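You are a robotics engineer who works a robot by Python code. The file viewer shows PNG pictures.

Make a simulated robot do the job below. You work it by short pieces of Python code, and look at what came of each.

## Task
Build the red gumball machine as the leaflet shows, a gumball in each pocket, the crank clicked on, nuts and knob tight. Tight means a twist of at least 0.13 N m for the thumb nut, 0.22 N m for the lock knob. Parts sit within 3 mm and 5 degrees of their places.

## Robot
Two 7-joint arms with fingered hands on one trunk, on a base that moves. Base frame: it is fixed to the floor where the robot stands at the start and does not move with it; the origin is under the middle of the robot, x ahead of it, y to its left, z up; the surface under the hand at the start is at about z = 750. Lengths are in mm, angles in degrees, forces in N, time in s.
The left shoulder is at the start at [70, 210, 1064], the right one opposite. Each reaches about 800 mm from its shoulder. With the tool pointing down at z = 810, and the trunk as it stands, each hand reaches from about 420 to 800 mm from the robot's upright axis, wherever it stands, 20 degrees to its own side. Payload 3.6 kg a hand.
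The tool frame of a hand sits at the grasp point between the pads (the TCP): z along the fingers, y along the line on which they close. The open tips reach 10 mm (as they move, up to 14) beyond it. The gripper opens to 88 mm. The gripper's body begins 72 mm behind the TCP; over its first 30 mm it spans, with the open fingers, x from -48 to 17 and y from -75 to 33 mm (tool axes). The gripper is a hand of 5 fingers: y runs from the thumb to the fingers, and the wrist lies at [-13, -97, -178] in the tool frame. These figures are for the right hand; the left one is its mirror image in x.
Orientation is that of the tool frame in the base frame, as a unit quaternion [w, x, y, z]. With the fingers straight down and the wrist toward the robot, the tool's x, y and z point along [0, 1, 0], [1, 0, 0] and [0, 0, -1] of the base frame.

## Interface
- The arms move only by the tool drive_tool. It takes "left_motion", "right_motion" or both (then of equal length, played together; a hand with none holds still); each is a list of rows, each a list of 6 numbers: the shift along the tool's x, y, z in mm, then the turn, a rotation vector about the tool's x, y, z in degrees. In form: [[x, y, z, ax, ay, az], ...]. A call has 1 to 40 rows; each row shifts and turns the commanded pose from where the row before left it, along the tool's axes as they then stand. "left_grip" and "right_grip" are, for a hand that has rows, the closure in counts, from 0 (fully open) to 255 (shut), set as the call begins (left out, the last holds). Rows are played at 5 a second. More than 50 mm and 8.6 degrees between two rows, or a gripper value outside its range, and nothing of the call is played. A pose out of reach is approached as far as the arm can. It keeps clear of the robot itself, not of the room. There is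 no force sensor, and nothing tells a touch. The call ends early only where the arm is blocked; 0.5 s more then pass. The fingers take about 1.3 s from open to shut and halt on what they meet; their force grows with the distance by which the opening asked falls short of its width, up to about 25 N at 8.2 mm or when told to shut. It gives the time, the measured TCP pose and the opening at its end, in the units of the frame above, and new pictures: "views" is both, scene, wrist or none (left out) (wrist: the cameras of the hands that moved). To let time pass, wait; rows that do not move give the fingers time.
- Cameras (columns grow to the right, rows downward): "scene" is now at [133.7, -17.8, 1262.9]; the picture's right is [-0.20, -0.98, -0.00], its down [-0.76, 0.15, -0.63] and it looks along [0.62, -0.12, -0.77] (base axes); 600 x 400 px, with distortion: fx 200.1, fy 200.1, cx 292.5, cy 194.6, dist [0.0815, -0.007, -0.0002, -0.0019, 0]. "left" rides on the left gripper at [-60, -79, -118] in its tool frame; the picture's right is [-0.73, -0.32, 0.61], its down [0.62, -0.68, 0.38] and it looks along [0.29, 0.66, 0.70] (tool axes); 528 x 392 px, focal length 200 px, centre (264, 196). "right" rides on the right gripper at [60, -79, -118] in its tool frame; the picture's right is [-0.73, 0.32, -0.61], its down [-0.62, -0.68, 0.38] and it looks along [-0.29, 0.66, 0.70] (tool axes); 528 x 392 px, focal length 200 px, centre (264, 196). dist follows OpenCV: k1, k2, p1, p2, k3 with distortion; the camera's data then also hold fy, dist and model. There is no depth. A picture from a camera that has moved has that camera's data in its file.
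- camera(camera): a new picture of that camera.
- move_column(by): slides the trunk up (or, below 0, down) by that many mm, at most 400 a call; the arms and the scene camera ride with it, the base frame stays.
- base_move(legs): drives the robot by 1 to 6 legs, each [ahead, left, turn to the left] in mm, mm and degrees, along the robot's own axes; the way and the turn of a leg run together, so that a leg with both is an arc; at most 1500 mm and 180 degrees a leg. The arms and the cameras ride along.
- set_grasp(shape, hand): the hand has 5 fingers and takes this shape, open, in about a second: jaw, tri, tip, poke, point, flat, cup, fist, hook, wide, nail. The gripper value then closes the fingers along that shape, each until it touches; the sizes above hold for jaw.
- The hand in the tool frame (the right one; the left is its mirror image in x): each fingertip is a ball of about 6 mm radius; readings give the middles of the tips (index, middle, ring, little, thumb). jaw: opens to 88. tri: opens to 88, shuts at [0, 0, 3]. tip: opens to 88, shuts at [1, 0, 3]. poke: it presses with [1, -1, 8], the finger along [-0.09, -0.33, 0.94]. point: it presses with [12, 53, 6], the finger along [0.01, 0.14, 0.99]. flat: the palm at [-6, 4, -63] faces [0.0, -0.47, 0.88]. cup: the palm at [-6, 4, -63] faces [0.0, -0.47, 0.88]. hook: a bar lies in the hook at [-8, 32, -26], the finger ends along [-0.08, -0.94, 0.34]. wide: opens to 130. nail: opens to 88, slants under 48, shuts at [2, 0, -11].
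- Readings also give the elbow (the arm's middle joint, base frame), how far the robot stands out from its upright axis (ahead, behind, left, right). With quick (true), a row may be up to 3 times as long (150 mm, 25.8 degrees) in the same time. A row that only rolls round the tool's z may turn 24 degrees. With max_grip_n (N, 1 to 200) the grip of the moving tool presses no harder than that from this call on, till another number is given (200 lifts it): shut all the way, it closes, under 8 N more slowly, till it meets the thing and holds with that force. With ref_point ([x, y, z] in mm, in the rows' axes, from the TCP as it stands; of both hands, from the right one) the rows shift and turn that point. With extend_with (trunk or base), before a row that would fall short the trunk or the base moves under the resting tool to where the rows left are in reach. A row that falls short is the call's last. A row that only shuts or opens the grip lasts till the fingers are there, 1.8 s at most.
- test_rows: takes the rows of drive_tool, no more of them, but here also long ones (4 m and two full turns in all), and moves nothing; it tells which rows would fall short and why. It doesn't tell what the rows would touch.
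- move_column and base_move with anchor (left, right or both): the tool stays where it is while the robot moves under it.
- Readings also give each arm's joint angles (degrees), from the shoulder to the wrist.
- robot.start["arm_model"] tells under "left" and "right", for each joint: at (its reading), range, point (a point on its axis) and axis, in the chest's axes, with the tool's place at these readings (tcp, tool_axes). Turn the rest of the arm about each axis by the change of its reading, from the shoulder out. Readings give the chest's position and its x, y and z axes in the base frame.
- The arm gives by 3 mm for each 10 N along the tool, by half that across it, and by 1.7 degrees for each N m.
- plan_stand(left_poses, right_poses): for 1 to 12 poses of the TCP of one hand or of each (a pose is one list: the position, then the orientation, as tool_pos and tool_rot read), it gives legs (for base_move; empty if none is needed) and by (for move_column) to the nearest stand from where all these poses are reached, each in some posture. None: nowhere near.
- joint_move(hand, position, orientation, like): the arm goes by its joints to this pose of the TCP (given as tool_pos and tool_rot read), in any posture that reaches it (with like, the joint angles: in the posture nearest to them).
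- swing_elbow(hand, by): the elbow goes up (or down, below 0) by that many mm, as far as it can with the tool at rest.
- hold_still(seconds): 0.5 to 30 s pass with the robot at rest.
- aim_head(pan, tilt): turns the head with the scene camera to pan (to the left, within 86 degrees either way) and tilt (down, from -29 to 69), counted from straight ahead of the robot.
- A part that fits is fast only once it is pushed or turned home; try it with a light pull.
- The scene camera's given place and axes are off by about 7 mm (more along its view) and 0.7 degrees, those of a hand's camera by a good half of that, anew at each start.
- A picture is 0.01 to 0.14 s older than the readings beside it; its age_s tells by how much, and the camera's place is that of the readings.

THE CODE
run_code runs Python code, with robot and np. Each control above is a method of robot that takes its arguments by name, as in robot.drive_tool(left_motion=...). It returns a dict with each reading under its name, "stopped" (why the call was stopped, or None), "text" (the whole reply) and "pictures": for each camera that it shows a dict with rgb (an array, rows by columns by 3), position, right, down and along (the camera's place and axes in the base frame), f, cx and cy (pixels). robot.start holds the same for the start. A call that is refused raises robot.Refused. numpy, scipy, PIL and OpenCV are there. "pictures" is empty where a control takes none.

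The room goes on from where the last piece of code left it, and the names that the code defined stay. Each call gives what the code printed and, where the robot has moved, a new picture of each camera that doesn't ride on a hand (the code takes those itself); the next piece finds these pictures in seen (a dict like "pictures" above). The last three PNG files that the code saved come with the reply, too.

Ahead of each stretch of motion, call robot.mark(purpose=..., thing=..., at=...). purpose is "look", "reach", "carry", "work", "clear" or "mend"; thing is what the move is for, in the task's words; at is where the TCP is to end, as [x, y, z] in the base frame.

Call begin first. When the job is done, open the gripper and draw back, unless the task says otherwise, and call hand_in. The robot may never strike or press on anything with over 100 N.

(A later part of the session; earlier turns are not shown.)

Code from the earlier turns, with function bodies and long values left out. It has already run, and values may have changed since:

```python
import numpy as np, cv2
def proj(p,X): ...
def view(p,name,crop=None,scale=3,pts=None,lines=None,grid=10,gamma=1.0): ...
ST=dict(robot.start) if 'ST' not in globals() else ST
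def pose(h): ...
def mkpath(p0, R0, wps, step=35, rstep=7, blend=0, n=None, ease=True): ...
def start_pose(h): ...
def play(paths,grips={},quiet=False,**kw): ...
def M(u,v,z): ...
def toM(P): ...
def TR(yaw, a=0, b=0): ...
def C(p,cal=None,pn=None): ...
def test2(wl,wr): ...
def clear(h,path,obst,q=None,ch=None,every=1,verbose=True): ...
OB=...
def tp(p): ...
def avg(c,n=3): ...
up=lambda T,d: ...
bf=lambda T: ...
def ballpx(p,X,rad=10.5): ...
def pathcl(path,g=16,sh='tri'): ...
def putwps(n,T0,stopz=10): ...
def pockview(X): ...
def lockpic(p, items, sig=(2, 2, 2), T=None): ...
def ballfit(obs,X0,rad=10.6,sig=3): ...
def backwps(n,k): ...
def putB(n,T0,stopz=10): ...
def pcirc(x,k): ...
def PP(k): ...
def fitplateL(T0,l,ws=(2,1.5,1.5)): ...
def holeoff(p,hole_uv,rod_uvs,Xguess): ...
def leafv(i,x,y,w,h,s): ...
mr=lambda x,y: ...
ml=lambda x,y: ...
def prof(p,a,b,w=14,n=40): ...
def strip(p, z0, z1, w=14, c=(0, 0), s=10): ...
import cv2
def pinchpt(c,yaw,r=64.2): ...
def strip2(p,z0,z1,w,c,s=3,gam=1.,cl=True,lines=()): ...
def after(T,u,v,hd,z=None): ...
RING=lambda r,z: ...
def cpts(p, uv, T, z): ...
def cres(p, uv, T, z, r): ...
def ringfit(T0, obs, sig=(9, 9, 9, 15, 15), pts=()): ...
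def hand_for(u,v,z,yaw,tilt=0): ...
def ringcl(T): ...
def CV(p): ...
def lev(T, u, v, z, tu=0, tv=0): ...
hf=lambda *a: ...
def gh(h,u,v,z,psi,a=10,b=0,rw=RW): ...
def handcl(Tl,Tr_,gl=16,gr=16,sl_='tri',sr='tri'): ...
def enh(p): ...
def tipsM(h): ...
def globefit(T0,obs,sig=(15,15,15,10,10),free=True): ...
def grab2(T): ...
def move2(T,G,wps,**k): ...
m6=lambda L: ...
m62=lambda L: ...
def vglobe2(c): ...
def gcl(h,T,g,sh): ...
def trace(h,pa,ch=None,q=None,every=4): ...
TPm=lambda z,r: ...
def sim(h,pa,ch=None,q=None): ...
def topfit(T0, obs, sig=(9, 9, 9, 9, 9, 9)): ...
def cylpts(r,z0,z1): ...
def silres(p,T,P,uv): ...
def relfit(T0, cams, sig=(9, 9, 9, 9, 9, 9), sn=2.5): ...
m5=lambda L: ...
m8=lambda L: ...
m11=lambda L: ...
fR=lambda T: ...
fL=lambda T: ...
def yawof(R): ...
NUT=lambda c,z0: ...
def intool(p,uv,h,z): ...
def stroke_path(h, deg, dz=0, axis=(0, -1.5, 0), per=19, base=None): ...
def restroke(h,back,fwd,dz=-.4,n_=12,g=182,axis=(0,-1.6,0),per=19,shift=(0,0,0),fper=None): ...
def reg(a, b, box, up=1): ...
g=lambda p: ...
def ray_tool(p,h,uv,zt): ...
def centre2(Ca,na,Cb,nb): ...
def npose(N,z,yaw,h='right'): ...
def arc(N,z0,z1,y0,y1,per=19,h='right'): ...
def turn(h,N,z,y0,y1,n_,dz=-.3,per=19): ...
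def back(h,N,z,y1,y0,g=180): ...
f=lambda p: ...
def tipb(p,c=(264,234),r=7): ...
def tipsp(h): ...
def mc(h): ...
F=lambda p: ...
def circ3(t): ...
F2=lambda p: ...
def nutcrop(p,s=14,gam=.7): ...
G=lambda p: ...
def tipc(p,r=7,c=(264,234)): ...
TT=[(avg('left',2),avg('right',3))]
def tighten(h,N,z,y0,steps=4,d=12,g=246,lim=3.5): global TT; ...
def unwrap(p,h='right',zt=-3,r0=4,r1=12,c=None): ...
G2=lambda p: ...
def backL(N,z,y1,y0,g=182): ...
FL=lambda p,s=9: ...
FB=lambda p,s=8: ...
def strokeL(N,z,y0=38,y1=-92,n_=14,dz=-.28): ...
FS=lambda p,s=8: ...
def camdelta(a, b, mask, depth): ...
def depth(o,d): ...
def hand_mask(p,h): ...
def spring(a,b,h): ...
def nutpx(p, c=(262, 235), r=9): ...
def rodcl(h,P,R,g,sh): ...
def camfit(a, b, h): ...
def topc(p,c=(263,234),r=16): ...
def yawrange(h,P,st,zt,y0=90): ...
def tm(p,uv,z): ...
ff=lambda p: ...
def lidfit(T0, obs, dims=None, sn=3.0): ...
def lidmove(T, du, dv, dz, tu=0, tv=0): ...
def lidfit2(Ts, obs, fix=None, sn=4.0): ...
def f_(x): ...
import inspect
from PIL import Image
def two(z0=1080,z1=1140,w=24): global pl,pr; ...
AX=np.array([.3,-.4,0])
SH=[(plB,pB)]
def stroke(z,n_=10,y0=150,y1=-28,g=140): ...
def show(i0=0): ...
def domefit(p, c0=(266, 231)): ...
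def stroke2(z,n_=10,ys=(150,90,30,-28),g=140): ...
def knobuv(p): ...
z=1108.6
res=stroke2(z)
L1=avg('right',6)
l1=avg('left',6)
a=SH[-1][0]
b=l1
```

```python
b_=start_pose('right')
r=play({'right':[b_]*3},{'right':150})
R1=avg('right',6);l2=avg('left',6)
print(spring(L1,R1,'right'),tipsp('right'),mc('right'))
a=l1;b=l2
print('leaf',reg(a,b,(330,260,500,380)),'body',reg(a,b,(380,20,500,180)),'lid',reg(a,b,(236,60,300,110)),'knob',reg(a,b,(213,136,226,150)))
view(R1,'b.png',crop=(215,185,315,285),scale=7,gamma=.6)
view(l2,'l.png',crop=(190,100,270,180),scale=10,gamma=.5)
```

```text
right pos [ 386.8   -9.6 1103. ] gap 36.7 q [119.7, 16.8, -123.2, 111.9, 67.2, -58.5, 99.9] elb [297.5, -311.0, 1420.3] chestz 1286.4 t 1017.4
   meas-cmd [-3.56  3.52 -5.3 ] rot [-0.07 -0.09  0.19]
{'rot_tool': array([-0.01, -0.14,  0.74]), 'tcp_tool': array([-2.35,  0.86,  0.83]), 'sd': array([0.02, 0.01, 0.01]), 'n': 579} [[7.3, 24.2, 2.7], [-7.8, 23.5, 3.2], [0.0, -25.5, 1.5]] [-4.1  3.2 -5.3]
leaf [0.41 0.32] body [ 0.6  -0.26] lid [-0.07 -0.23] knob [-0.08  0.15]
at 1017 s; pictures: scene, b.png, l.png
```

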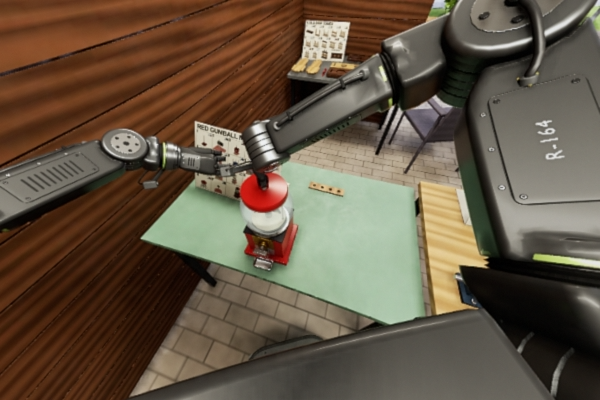

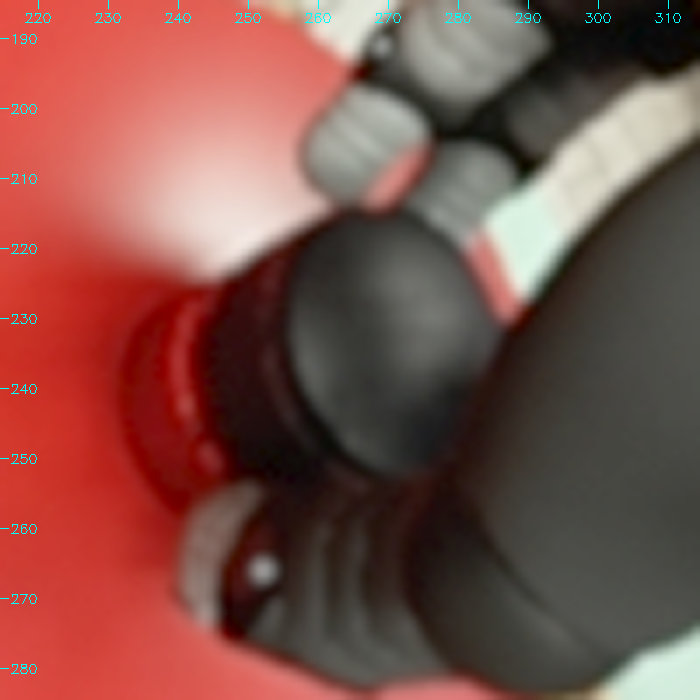

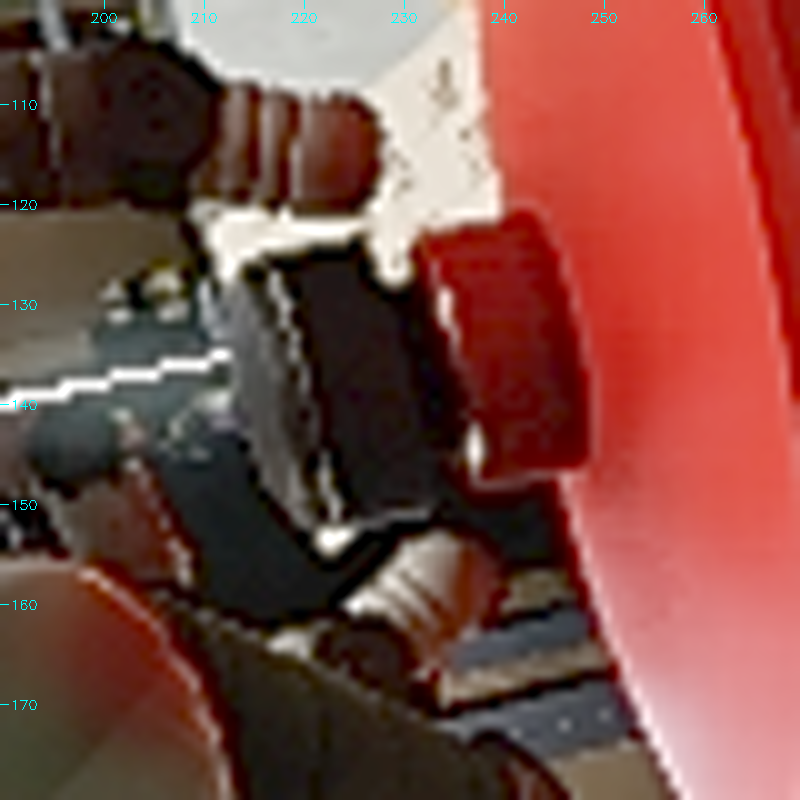

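```python
uv=np.array([270.3,233.2])
for zz in(-4.5,-6,-7): print(intool(R1,uv,'right',zz))
T=tp(R1);print(toM(T[0]))
# draw the knob's top edge for several heights
def circ(c,R,zt,T):
    a=np.radians(np.arange(0,360,10));return np.array([T[0]+T[1]@np.array([c[0]+R*np.cos(t),c[1]+R*np.sin(t),zt]) for t in a])
def drawk(p,c,zt,name,R=14.):
    T=tp(p);cam=C(p);S=8;x0,y0=222,195
    im=cv2.resize((255*(p['rgb'][y0:y0+80,x0:x0+85]/255.)**.55).astype(np.uint8),None,fx=S,fy=S,interpolation=cv2.INTER_CUBIC)
    for Rr,z_,col in((R,zt,(0,255,255)),(R,zt+13,(255,255,0)),(15,zt+18,(0,255,0)),(15,zt+31,(0,0,255))):
        q=(proj(cam,circ(c,Rr,z_,T))-[x0,y0]+.5)*S
        for u in q: cv2.circle(im,tuple(int(v) for v in u),1,col,-1)
    return im
Image.fromarray(np.hstack([drawk(SH[-2][1],(1.6,-.7),-4.5,''),drawk(R1,intool(R1,uv,'right',-6)[:2],-6,'')])).save('b.png')
print([toM(tp(s[1])[0]).round(1).tolist() for s in SH])
```

```text
[-3.27  1.04 -4.5 ]
[-2.43 -0.04 -6.  ]
[-1.87 -0.76 -7.  ]
[  -2.27   -0.16 1103.01]
[[-1.2, -1.7, 1110.5], [-1.7, -2.3, 1110.9], [-2.9, -2.5, 1110.0], [-2.5, -3.1, 1108.0], [-2.0, -0.6, 1105.6], [-2.5, -1.3, 1106.0], [-2.3, -2.5, 1104.1], [-1.9, -0.0, 1104.7], [-4.9, -0.3, 1106.4]]
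at 1017 s; pictures: b.png
```

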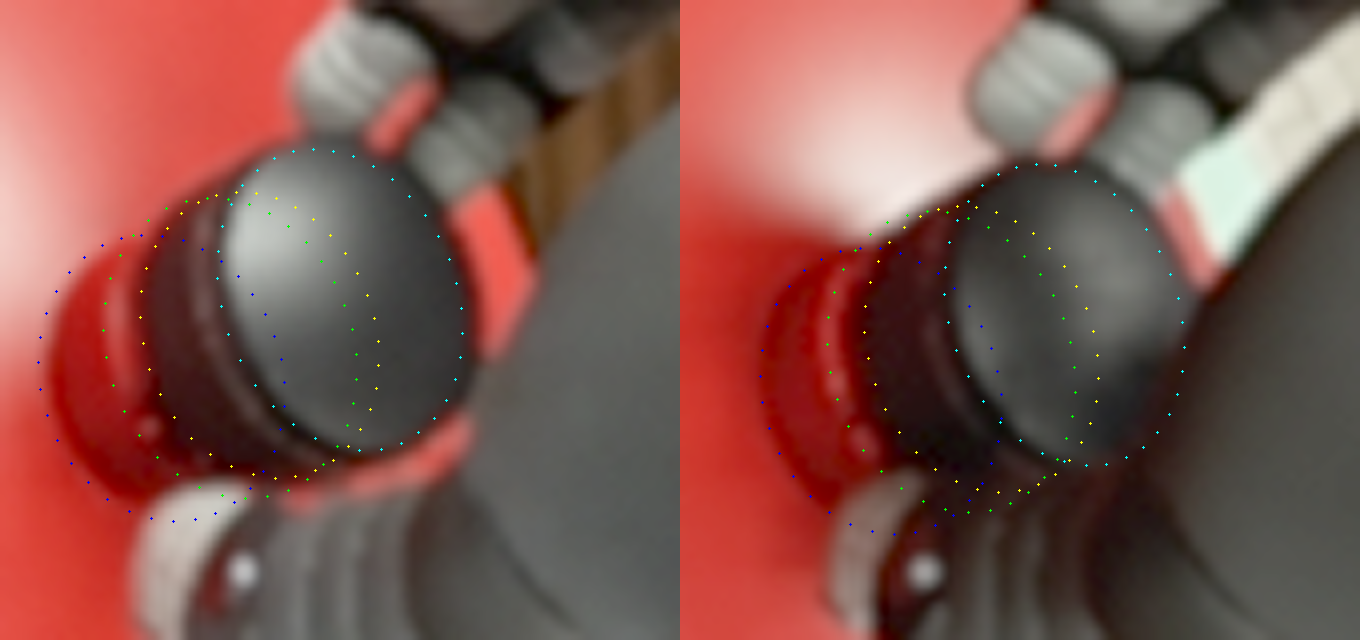

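```python
p0,R0=start_pose('right')
p1=p0+R0@np.array([-3.6,0,-1.5])
N=p1+R0@AX;z=p1[2];print(toM(N),yawof(R0))
r=play({'right':[npose(N,z,30)]})
R2=avg('right',6)
uv=knobuv(R2);print(uv,intool(R2,uv,'right',-4.5),toM(tp(R2)[0]))
Image.fromarray(drawk(R2,(.9,-.1),-4.5,'')).save('b.png')
```

```text
[   3.1    -6.42 1109.8 ] 30.000000000000004
right pos [ 388.8  -13.6 1104.4] gap 36.7 q [119.9, 17.5, -123.3, 112.2, 67.2, -58.4, 99.5] elb [297.6, -318.3, 1423.5] chestz 1286.4 t 1018.0
   meas-cmd [-2.75  2.92 -5.4 ] rot [-0.07 -0.09  0.19]
[267.29 243.39] [-3.91 -7.6  -4.5 ] [  -0.07   -2.28 1104.99]
at 1018 s; pictures: scene, b.png
```

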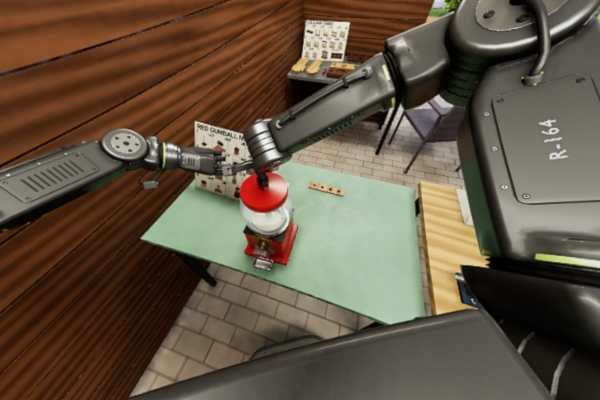

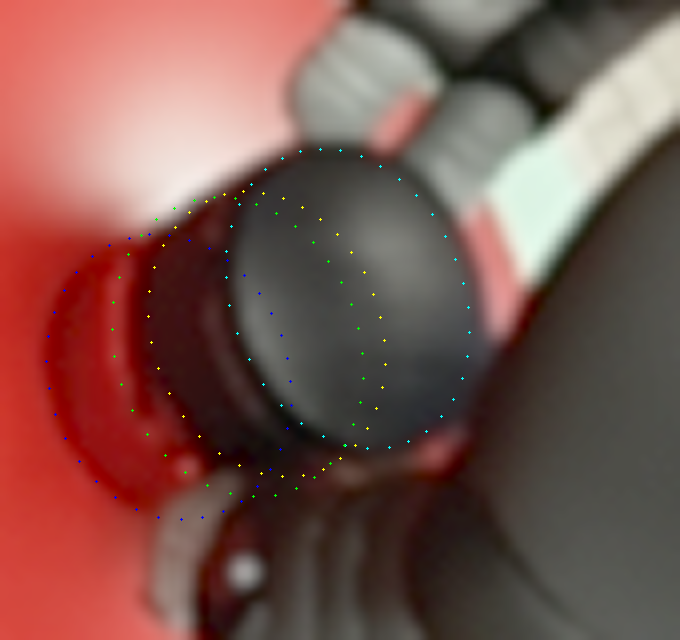

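```python
l2=avg('left',4)
y=tighten('right',N,z,30,steps=1,d=10,g=208,lim=3.5)
print(spring(R2,TT[0],'right'))
print([camfit(TT[0],t,'right') for t in TT[1:]])
b=avg('left',4);a=l2
print('leaf',reg(a,b,(330,260,500,380)),'body',reg(a,b,(380,20,500,180)),'lid',reg(a,b,(236,60,300,110)))
Image.fromarray(np.hstack([drawk(t,(.9,-.1),-4.5,'') for t in TT])).save('b.png')
```

```text
[[7.4, 16.9, 2.8], [-8.1, 16.1, 2.1], [-0.3, -18.0, 1.4]] (array([0.5, 0.1]), 18.1) [-5.5  1.5 -5.4]
[[7.4, 16.9, 2.8], [-7.2, 17.2, 2.6], [-3.4, -18.1, 2.3]] (array([-0.2,  0.1]), 18.5) [-5.2  2.8 -5. ] 20.5 None
{'rot_tool': array([ 0.03, -0.04, -0.02]), 'tcp_tool': array([-0.91, -1.37, -0.45]), 'sd': array([0.02, 0.01, 0.01]), 'n': 550}
[(np.float64(-9.73), 410)]
leaf [-0.11 -0.19] body [-0.28  0.2 ] lid [-0.02  0.18]
at 1021 s; pictures: scene, b.png
```

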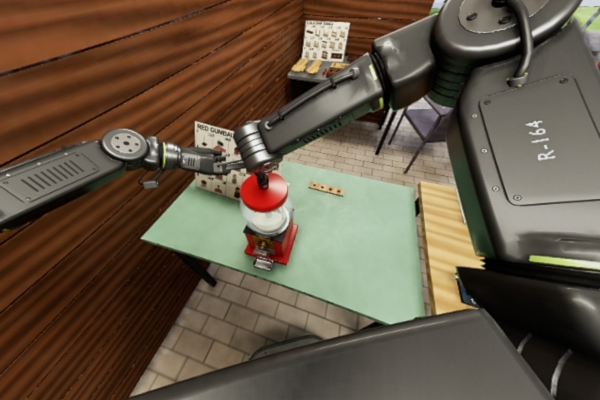

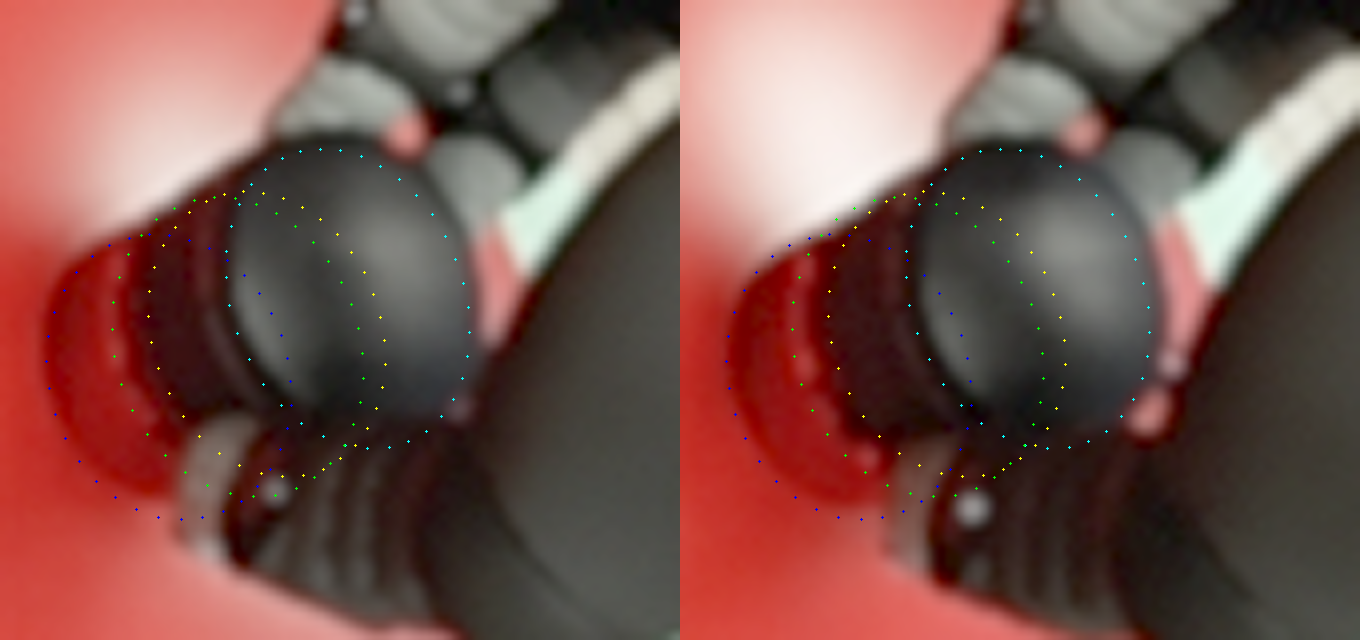

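```python
def more(d=8):
    global y
    r=play({'right':arc(N,z,z,y,y-d,6)},quiet=True);y-=d
    print(tipsp('right'),circ3(tipsp('right')),mc('right'),round(yawof(pose('right')[1]),2),y,r['stopped'])
    TT.append(avg('right',5))
    print('steps',[camfit(a,b,'right') for a,b in zip(TT[:-1],TT[1:])],'total',camfit(TT[0],TT[-1],'right'))
    b=avg('left',4);a=l2
    print('leaf',reg(a,b,(330,260,500,380)),'body',reg(a,b,(380,20,500,180)),'lid',reg(a,b,(236,60,300,110)))
    Image.fromarray(np.hstack([drawk(t,(.9,-.1),-4.5,'') for t in TT[-2:]])).save('b.png')
more(8)
```

```text
[[7.4, 16.9, 2.8], [-6.9, 17.2, 2.3], [-5.2, -18.2, 2.4]] (array([-0.1, -0.2]), 18.7) [-5.5  3.1 -5.1] 12.76 12 None
steps [(np.float64(-9.73), 410), (np.float64(-7.61), 544)] total (np.float64(-17.32), 348)
leaf [-0.26 -0.23] body [-0.48  0.23] lid [-0.11  0.24]
at 1022 s; pictures: scene, b.png
```

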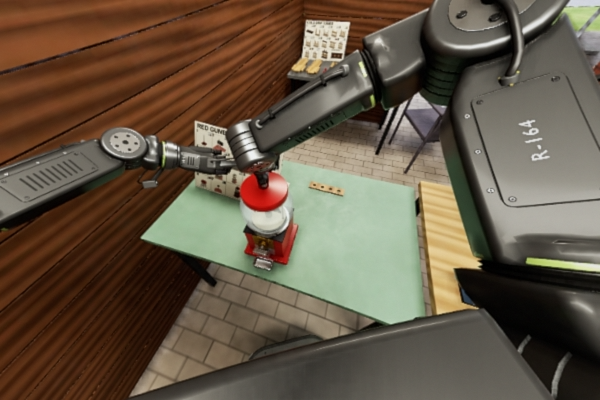

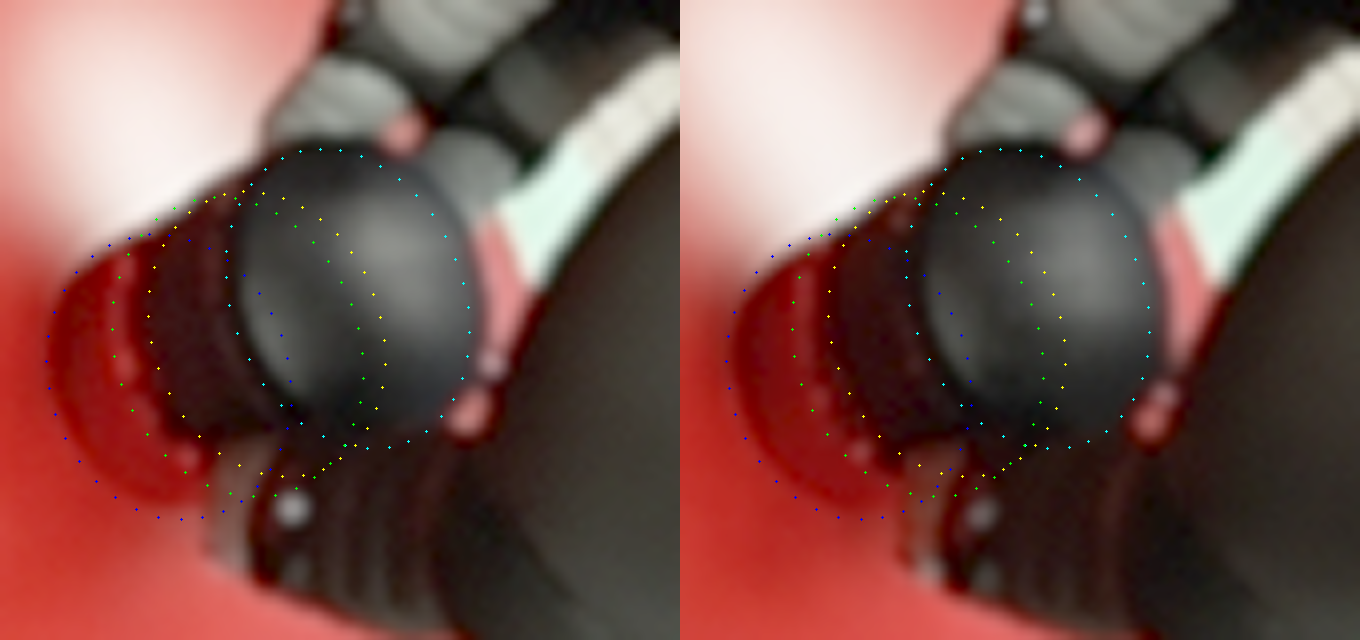

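```python
robot.mark(purpose='clear',thing='lock knob',at=M(30,-220,1180).tolist())
b_=start_pose('right')
r=play({'right':[b_]*3},{'right':120})
R3=avg('right',6);l3=avg('left',6)
print(spring(TT[-1],R3,'right'),tipsp('right'),mc('right'))
a=l2;b=l3
print('leaf',reg(a,b,(330,260,500,380)),'body',reg(a,b,(380,20,500,180)),'lid',reg(a,b,(236,60,300,110)),'knob',reg(a,b,(213,136,226,150)))
view(l3,'l.png',crop=(190,100,270,180),scale=10,gamma=.5)
view(l3,'l2.png',scale=2,gamma=.7)
```

```text
right pos [ 387.5  -13.2 1105. ] gap 46.2 q [120.1, 12.1, -122.2, 108.7, 73.7, -68.9, 113.6] elb [296.3, -287.2, 1422.7] chestz 1283.0 t 1024.4
   meas-cmd [-3.98  3.46 -4.8 ] rot [0.08 0.08 0.11]
{'rot_tool': array([0.  , 0.03, 0.68]), 'tcp_tool': array([-0.58,  1.41, -0.07]), 'sd': array([0.02, 0.01, 0.01]), 'n': 598} [[8.3, 28.9, 3.8], [-6.5, 28.6, 2.8], [0.3, -30.0, 2.0]] [-3.1  3.3 -3.6]
leaf [-0.15 -0.11] body [-0.24  0.05] lid [-0.18  0.07] knob [0.71 1.45]
at 1024 s; pictures: scene, l.png, l2.png
```

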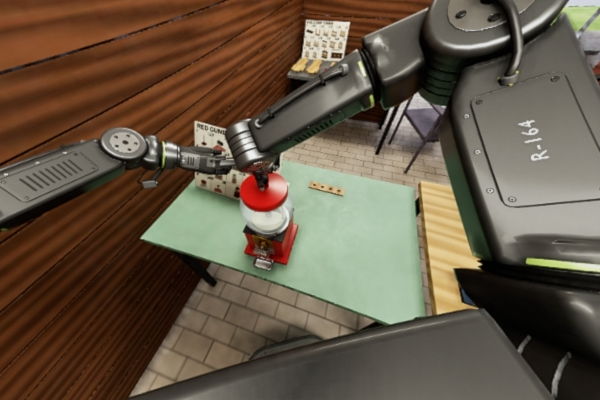

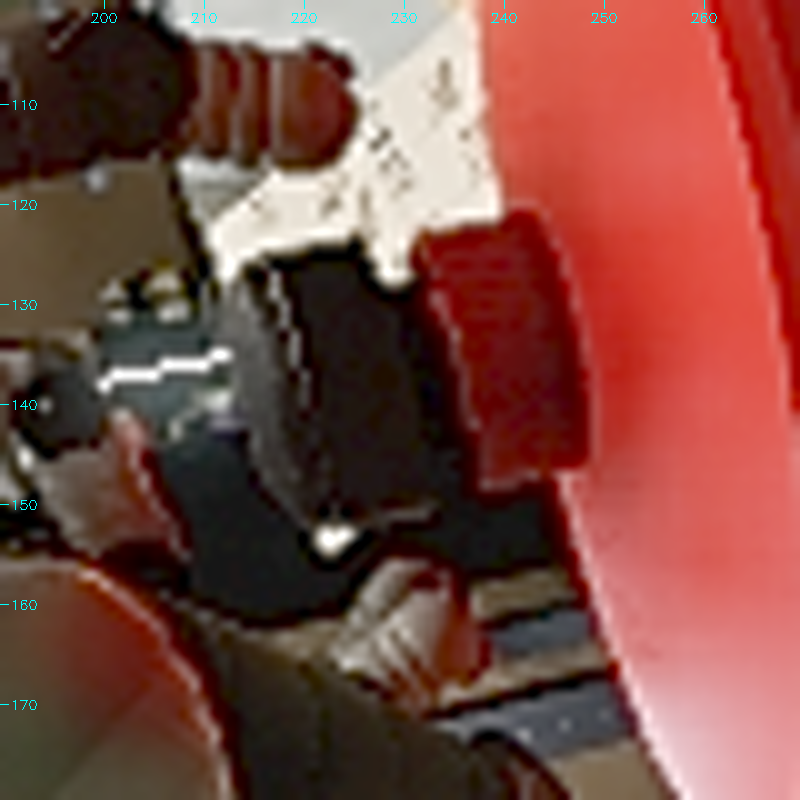

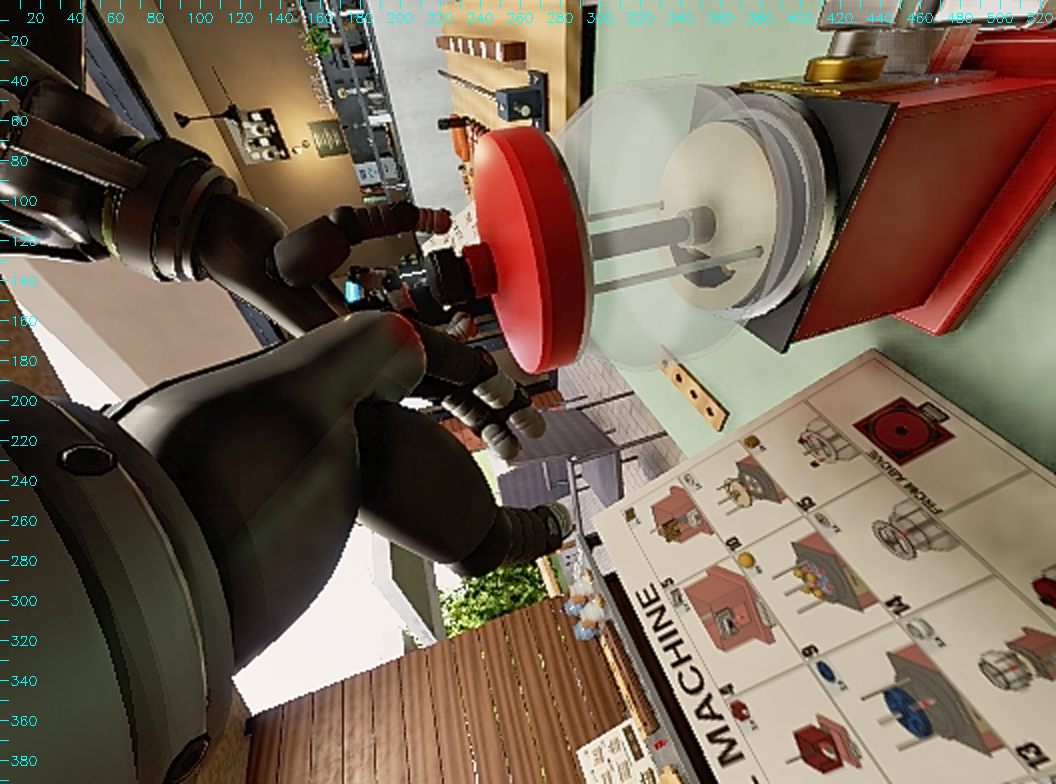

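```python
p0,R0=start_pose('right');q0,Q0=start_pose('left')
print(toM(p0),toM(q0),ST['left_elbow'] if 'left_elbow' in ST else '')
wr=[(p0+[0,0,45],TR(16)),(M(20,-90,1165),TR(35)),(M(25,-200,1130),TR(50))]
par=mkpath(p0,R0,wr,step=30,blend=20)
n=len(par)
wl=[(M(0,195,1120),Q0)]
pal=mkpath(q0,Q0,wl,n=n)
print(n,len(pal),[toM(x[0]).round().tolist() for x in par])
print(test2(pal,par))
sub={k:OB[k] for k in('leaf','globe','lid2','stub','tab2','block','wall')}
print(clear('right',par,sub));print(clear('left',pal,sub))
print([handcl(a,b) for a,b in zip(pal,par)])
```

```text
[   3.55   -6.63 1109.8 ] [  25.16  128.34 1102.47] [62.8, 347.8, 1248.0]
10 10 [[4.0, -7.0, 1119.0], [4.0, -8.0, 1144.0], [7.0, -26.0, 1157.0], [13.0, -54.0, 1161.0], [18.0, -83.0, 1163.0], [21.0, -111.0, 1158.0], [22.0, -138.0, 1150.0], [23.0, -166.0, 1141.0], [25.0, -191.0, 1133.0], [25.0, -200.0, 1130.0]]
every row is in reach
left fingertips at the last pose, as now bent (base frame): [[416.0, 163.0, 1112.0], [425.0, 160.0, 1124.0], [404.0, 192.0, 1165.0], [405.0, 194.0, 1176.0], [432.0, 199.0, 1119.0]]
right fingertips at the last pose, as now bent (base frame): [[392.0, -183.0, 1122.0], [402.0, -194.0, 1122.0], [384.0, -227.0, 1171.0], [389.0, -235.0, 1177.0], [352.0, -227.0, 1123.0]]
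right rows 10 ikerr 0.1 {'leaf': (244, 0, 'hand1'), 'globe': (79, 0, 'hand3'), 'lid2': (29, 0, 'hand3'), 'stub': (429, 9, 'hand3'), 'tab2': (448, 0, 'upper'), 'block': (421, 9, 'upper'), 'wall': (493, 0, 'hand12')} q [ 134   65 -135  133   73  -48   49]
[ 134.28   65.4  -134.61  132.88   72.78  -48.19   48.86]
left rows 10 ikerr 0.3 {'leaf': (257, 0, 'hand1'), 'globe': (62, 0, 'hand0'), 'lid2': (27, 0, 'hand0'), 'stub': (703, 0, 'hand0'), 'tab2': (654, 9, 'upper'), 'block': (750, 0, 'hand0'), 'wall': (175, 8, 'fore')} q [  80   55  -82   86  137  -52 -131]
[  79.56   54.55  -82.47   85.57  136.87  -51.56 -130.79]
[87.0, 95.1, 120.8, 157.7, 195.2, 230.7, 264.7, 297.0, 324.6, 334.5]
at 1024 s; pictures: scene
```

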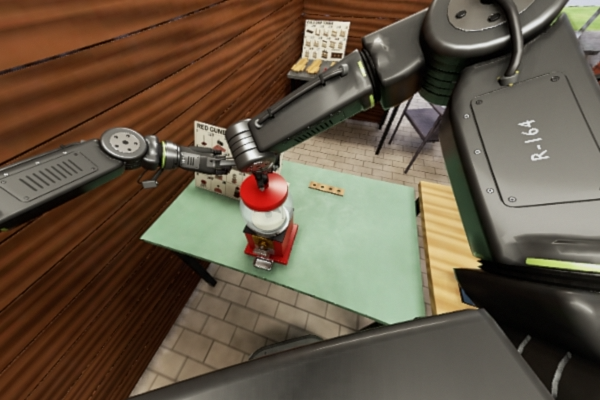

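```python
robot.mark(purpose='clear',thing='lock knob',at=M(25,-200,1130).tolist())
r=play({'right':par,'left':pal},{'right':0,'left':0})
fs=avg('scene',6);fl=avg('left',6);fr=avg('right',6)
view(fs,'fs.png',crop=(190,140,370,290),scale=6,gamma=.8)
view(fl,'fl.png',scale=2,gamma=.7);view(fr,'fr.png',scale=2,gamma=.7)
```

```text
right pos [ 374.8 -207.3 1125.8] gap 87.6 q [122.9, 68.0, -122.4, 133.9, 69.8, -53.3, 49.1] elb [212.1, -554.8, 1345.8] chestz 1283.9 t 1027.8
   meas-cmd [-2.03  3.36 -4.2 ] rot [ 0.01 -0.26 -0.02]
left pos [ 424.8  179.9 1119.1] gap 81.1 q [78.5, 54.9, -81.3, 86.5, 136.0, -51.3, -130.3] elb [37.3, 362.3, 1248.6] chestz 1283.9 t 1027.8
   meas-cmd [-0.45 -2.25 -0.9 ] rot [ 0.05  0.17 -0.06]
at 1041 s; pictures: scene, fs.png, fl.png, fr.png
```

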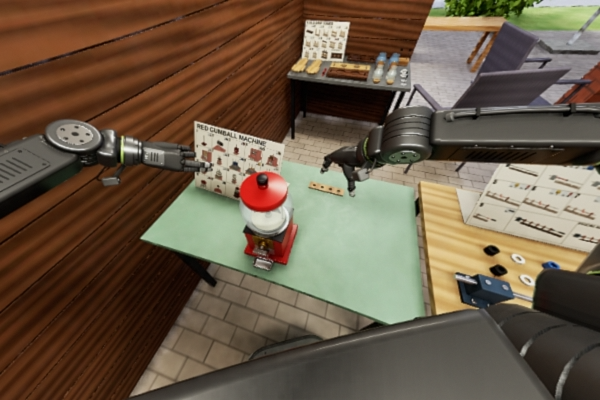

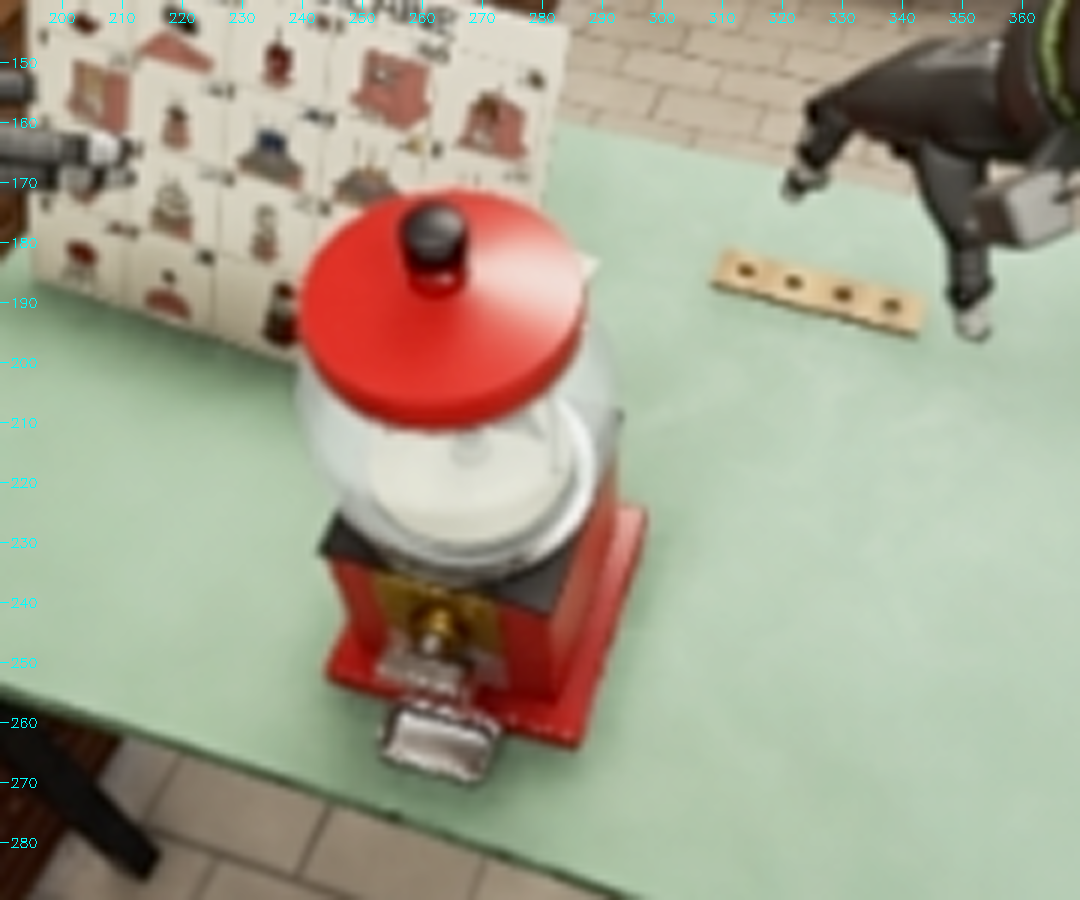

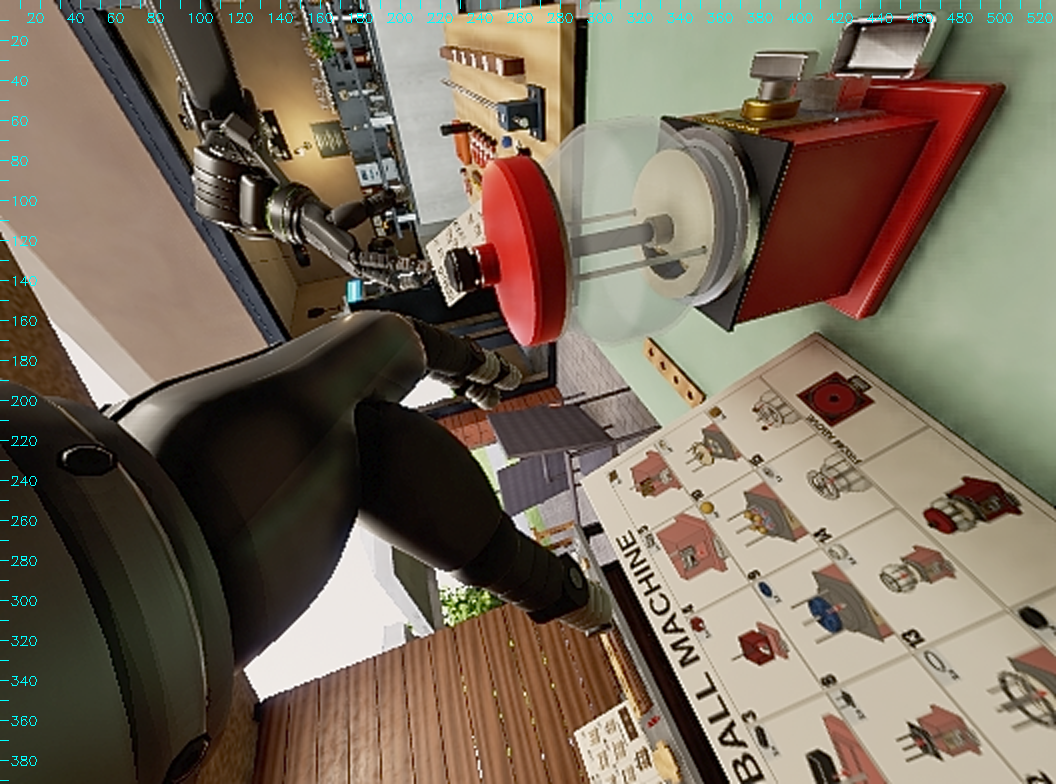

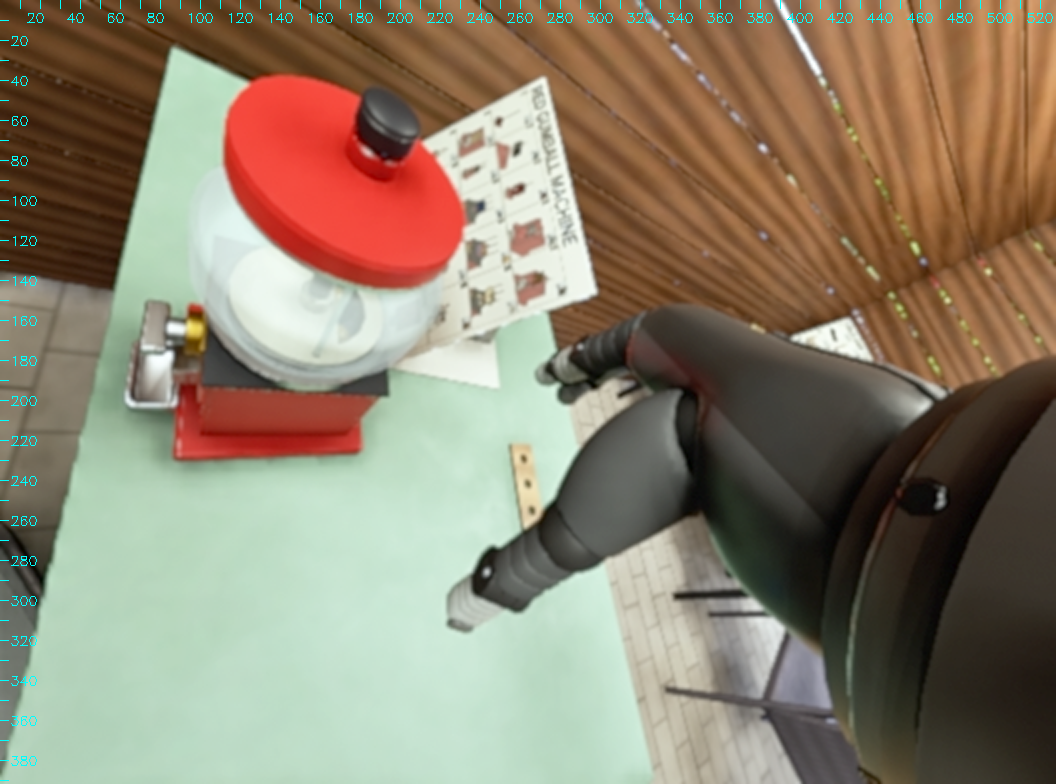

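Request:
hand_in()

```text
Handed in.
```

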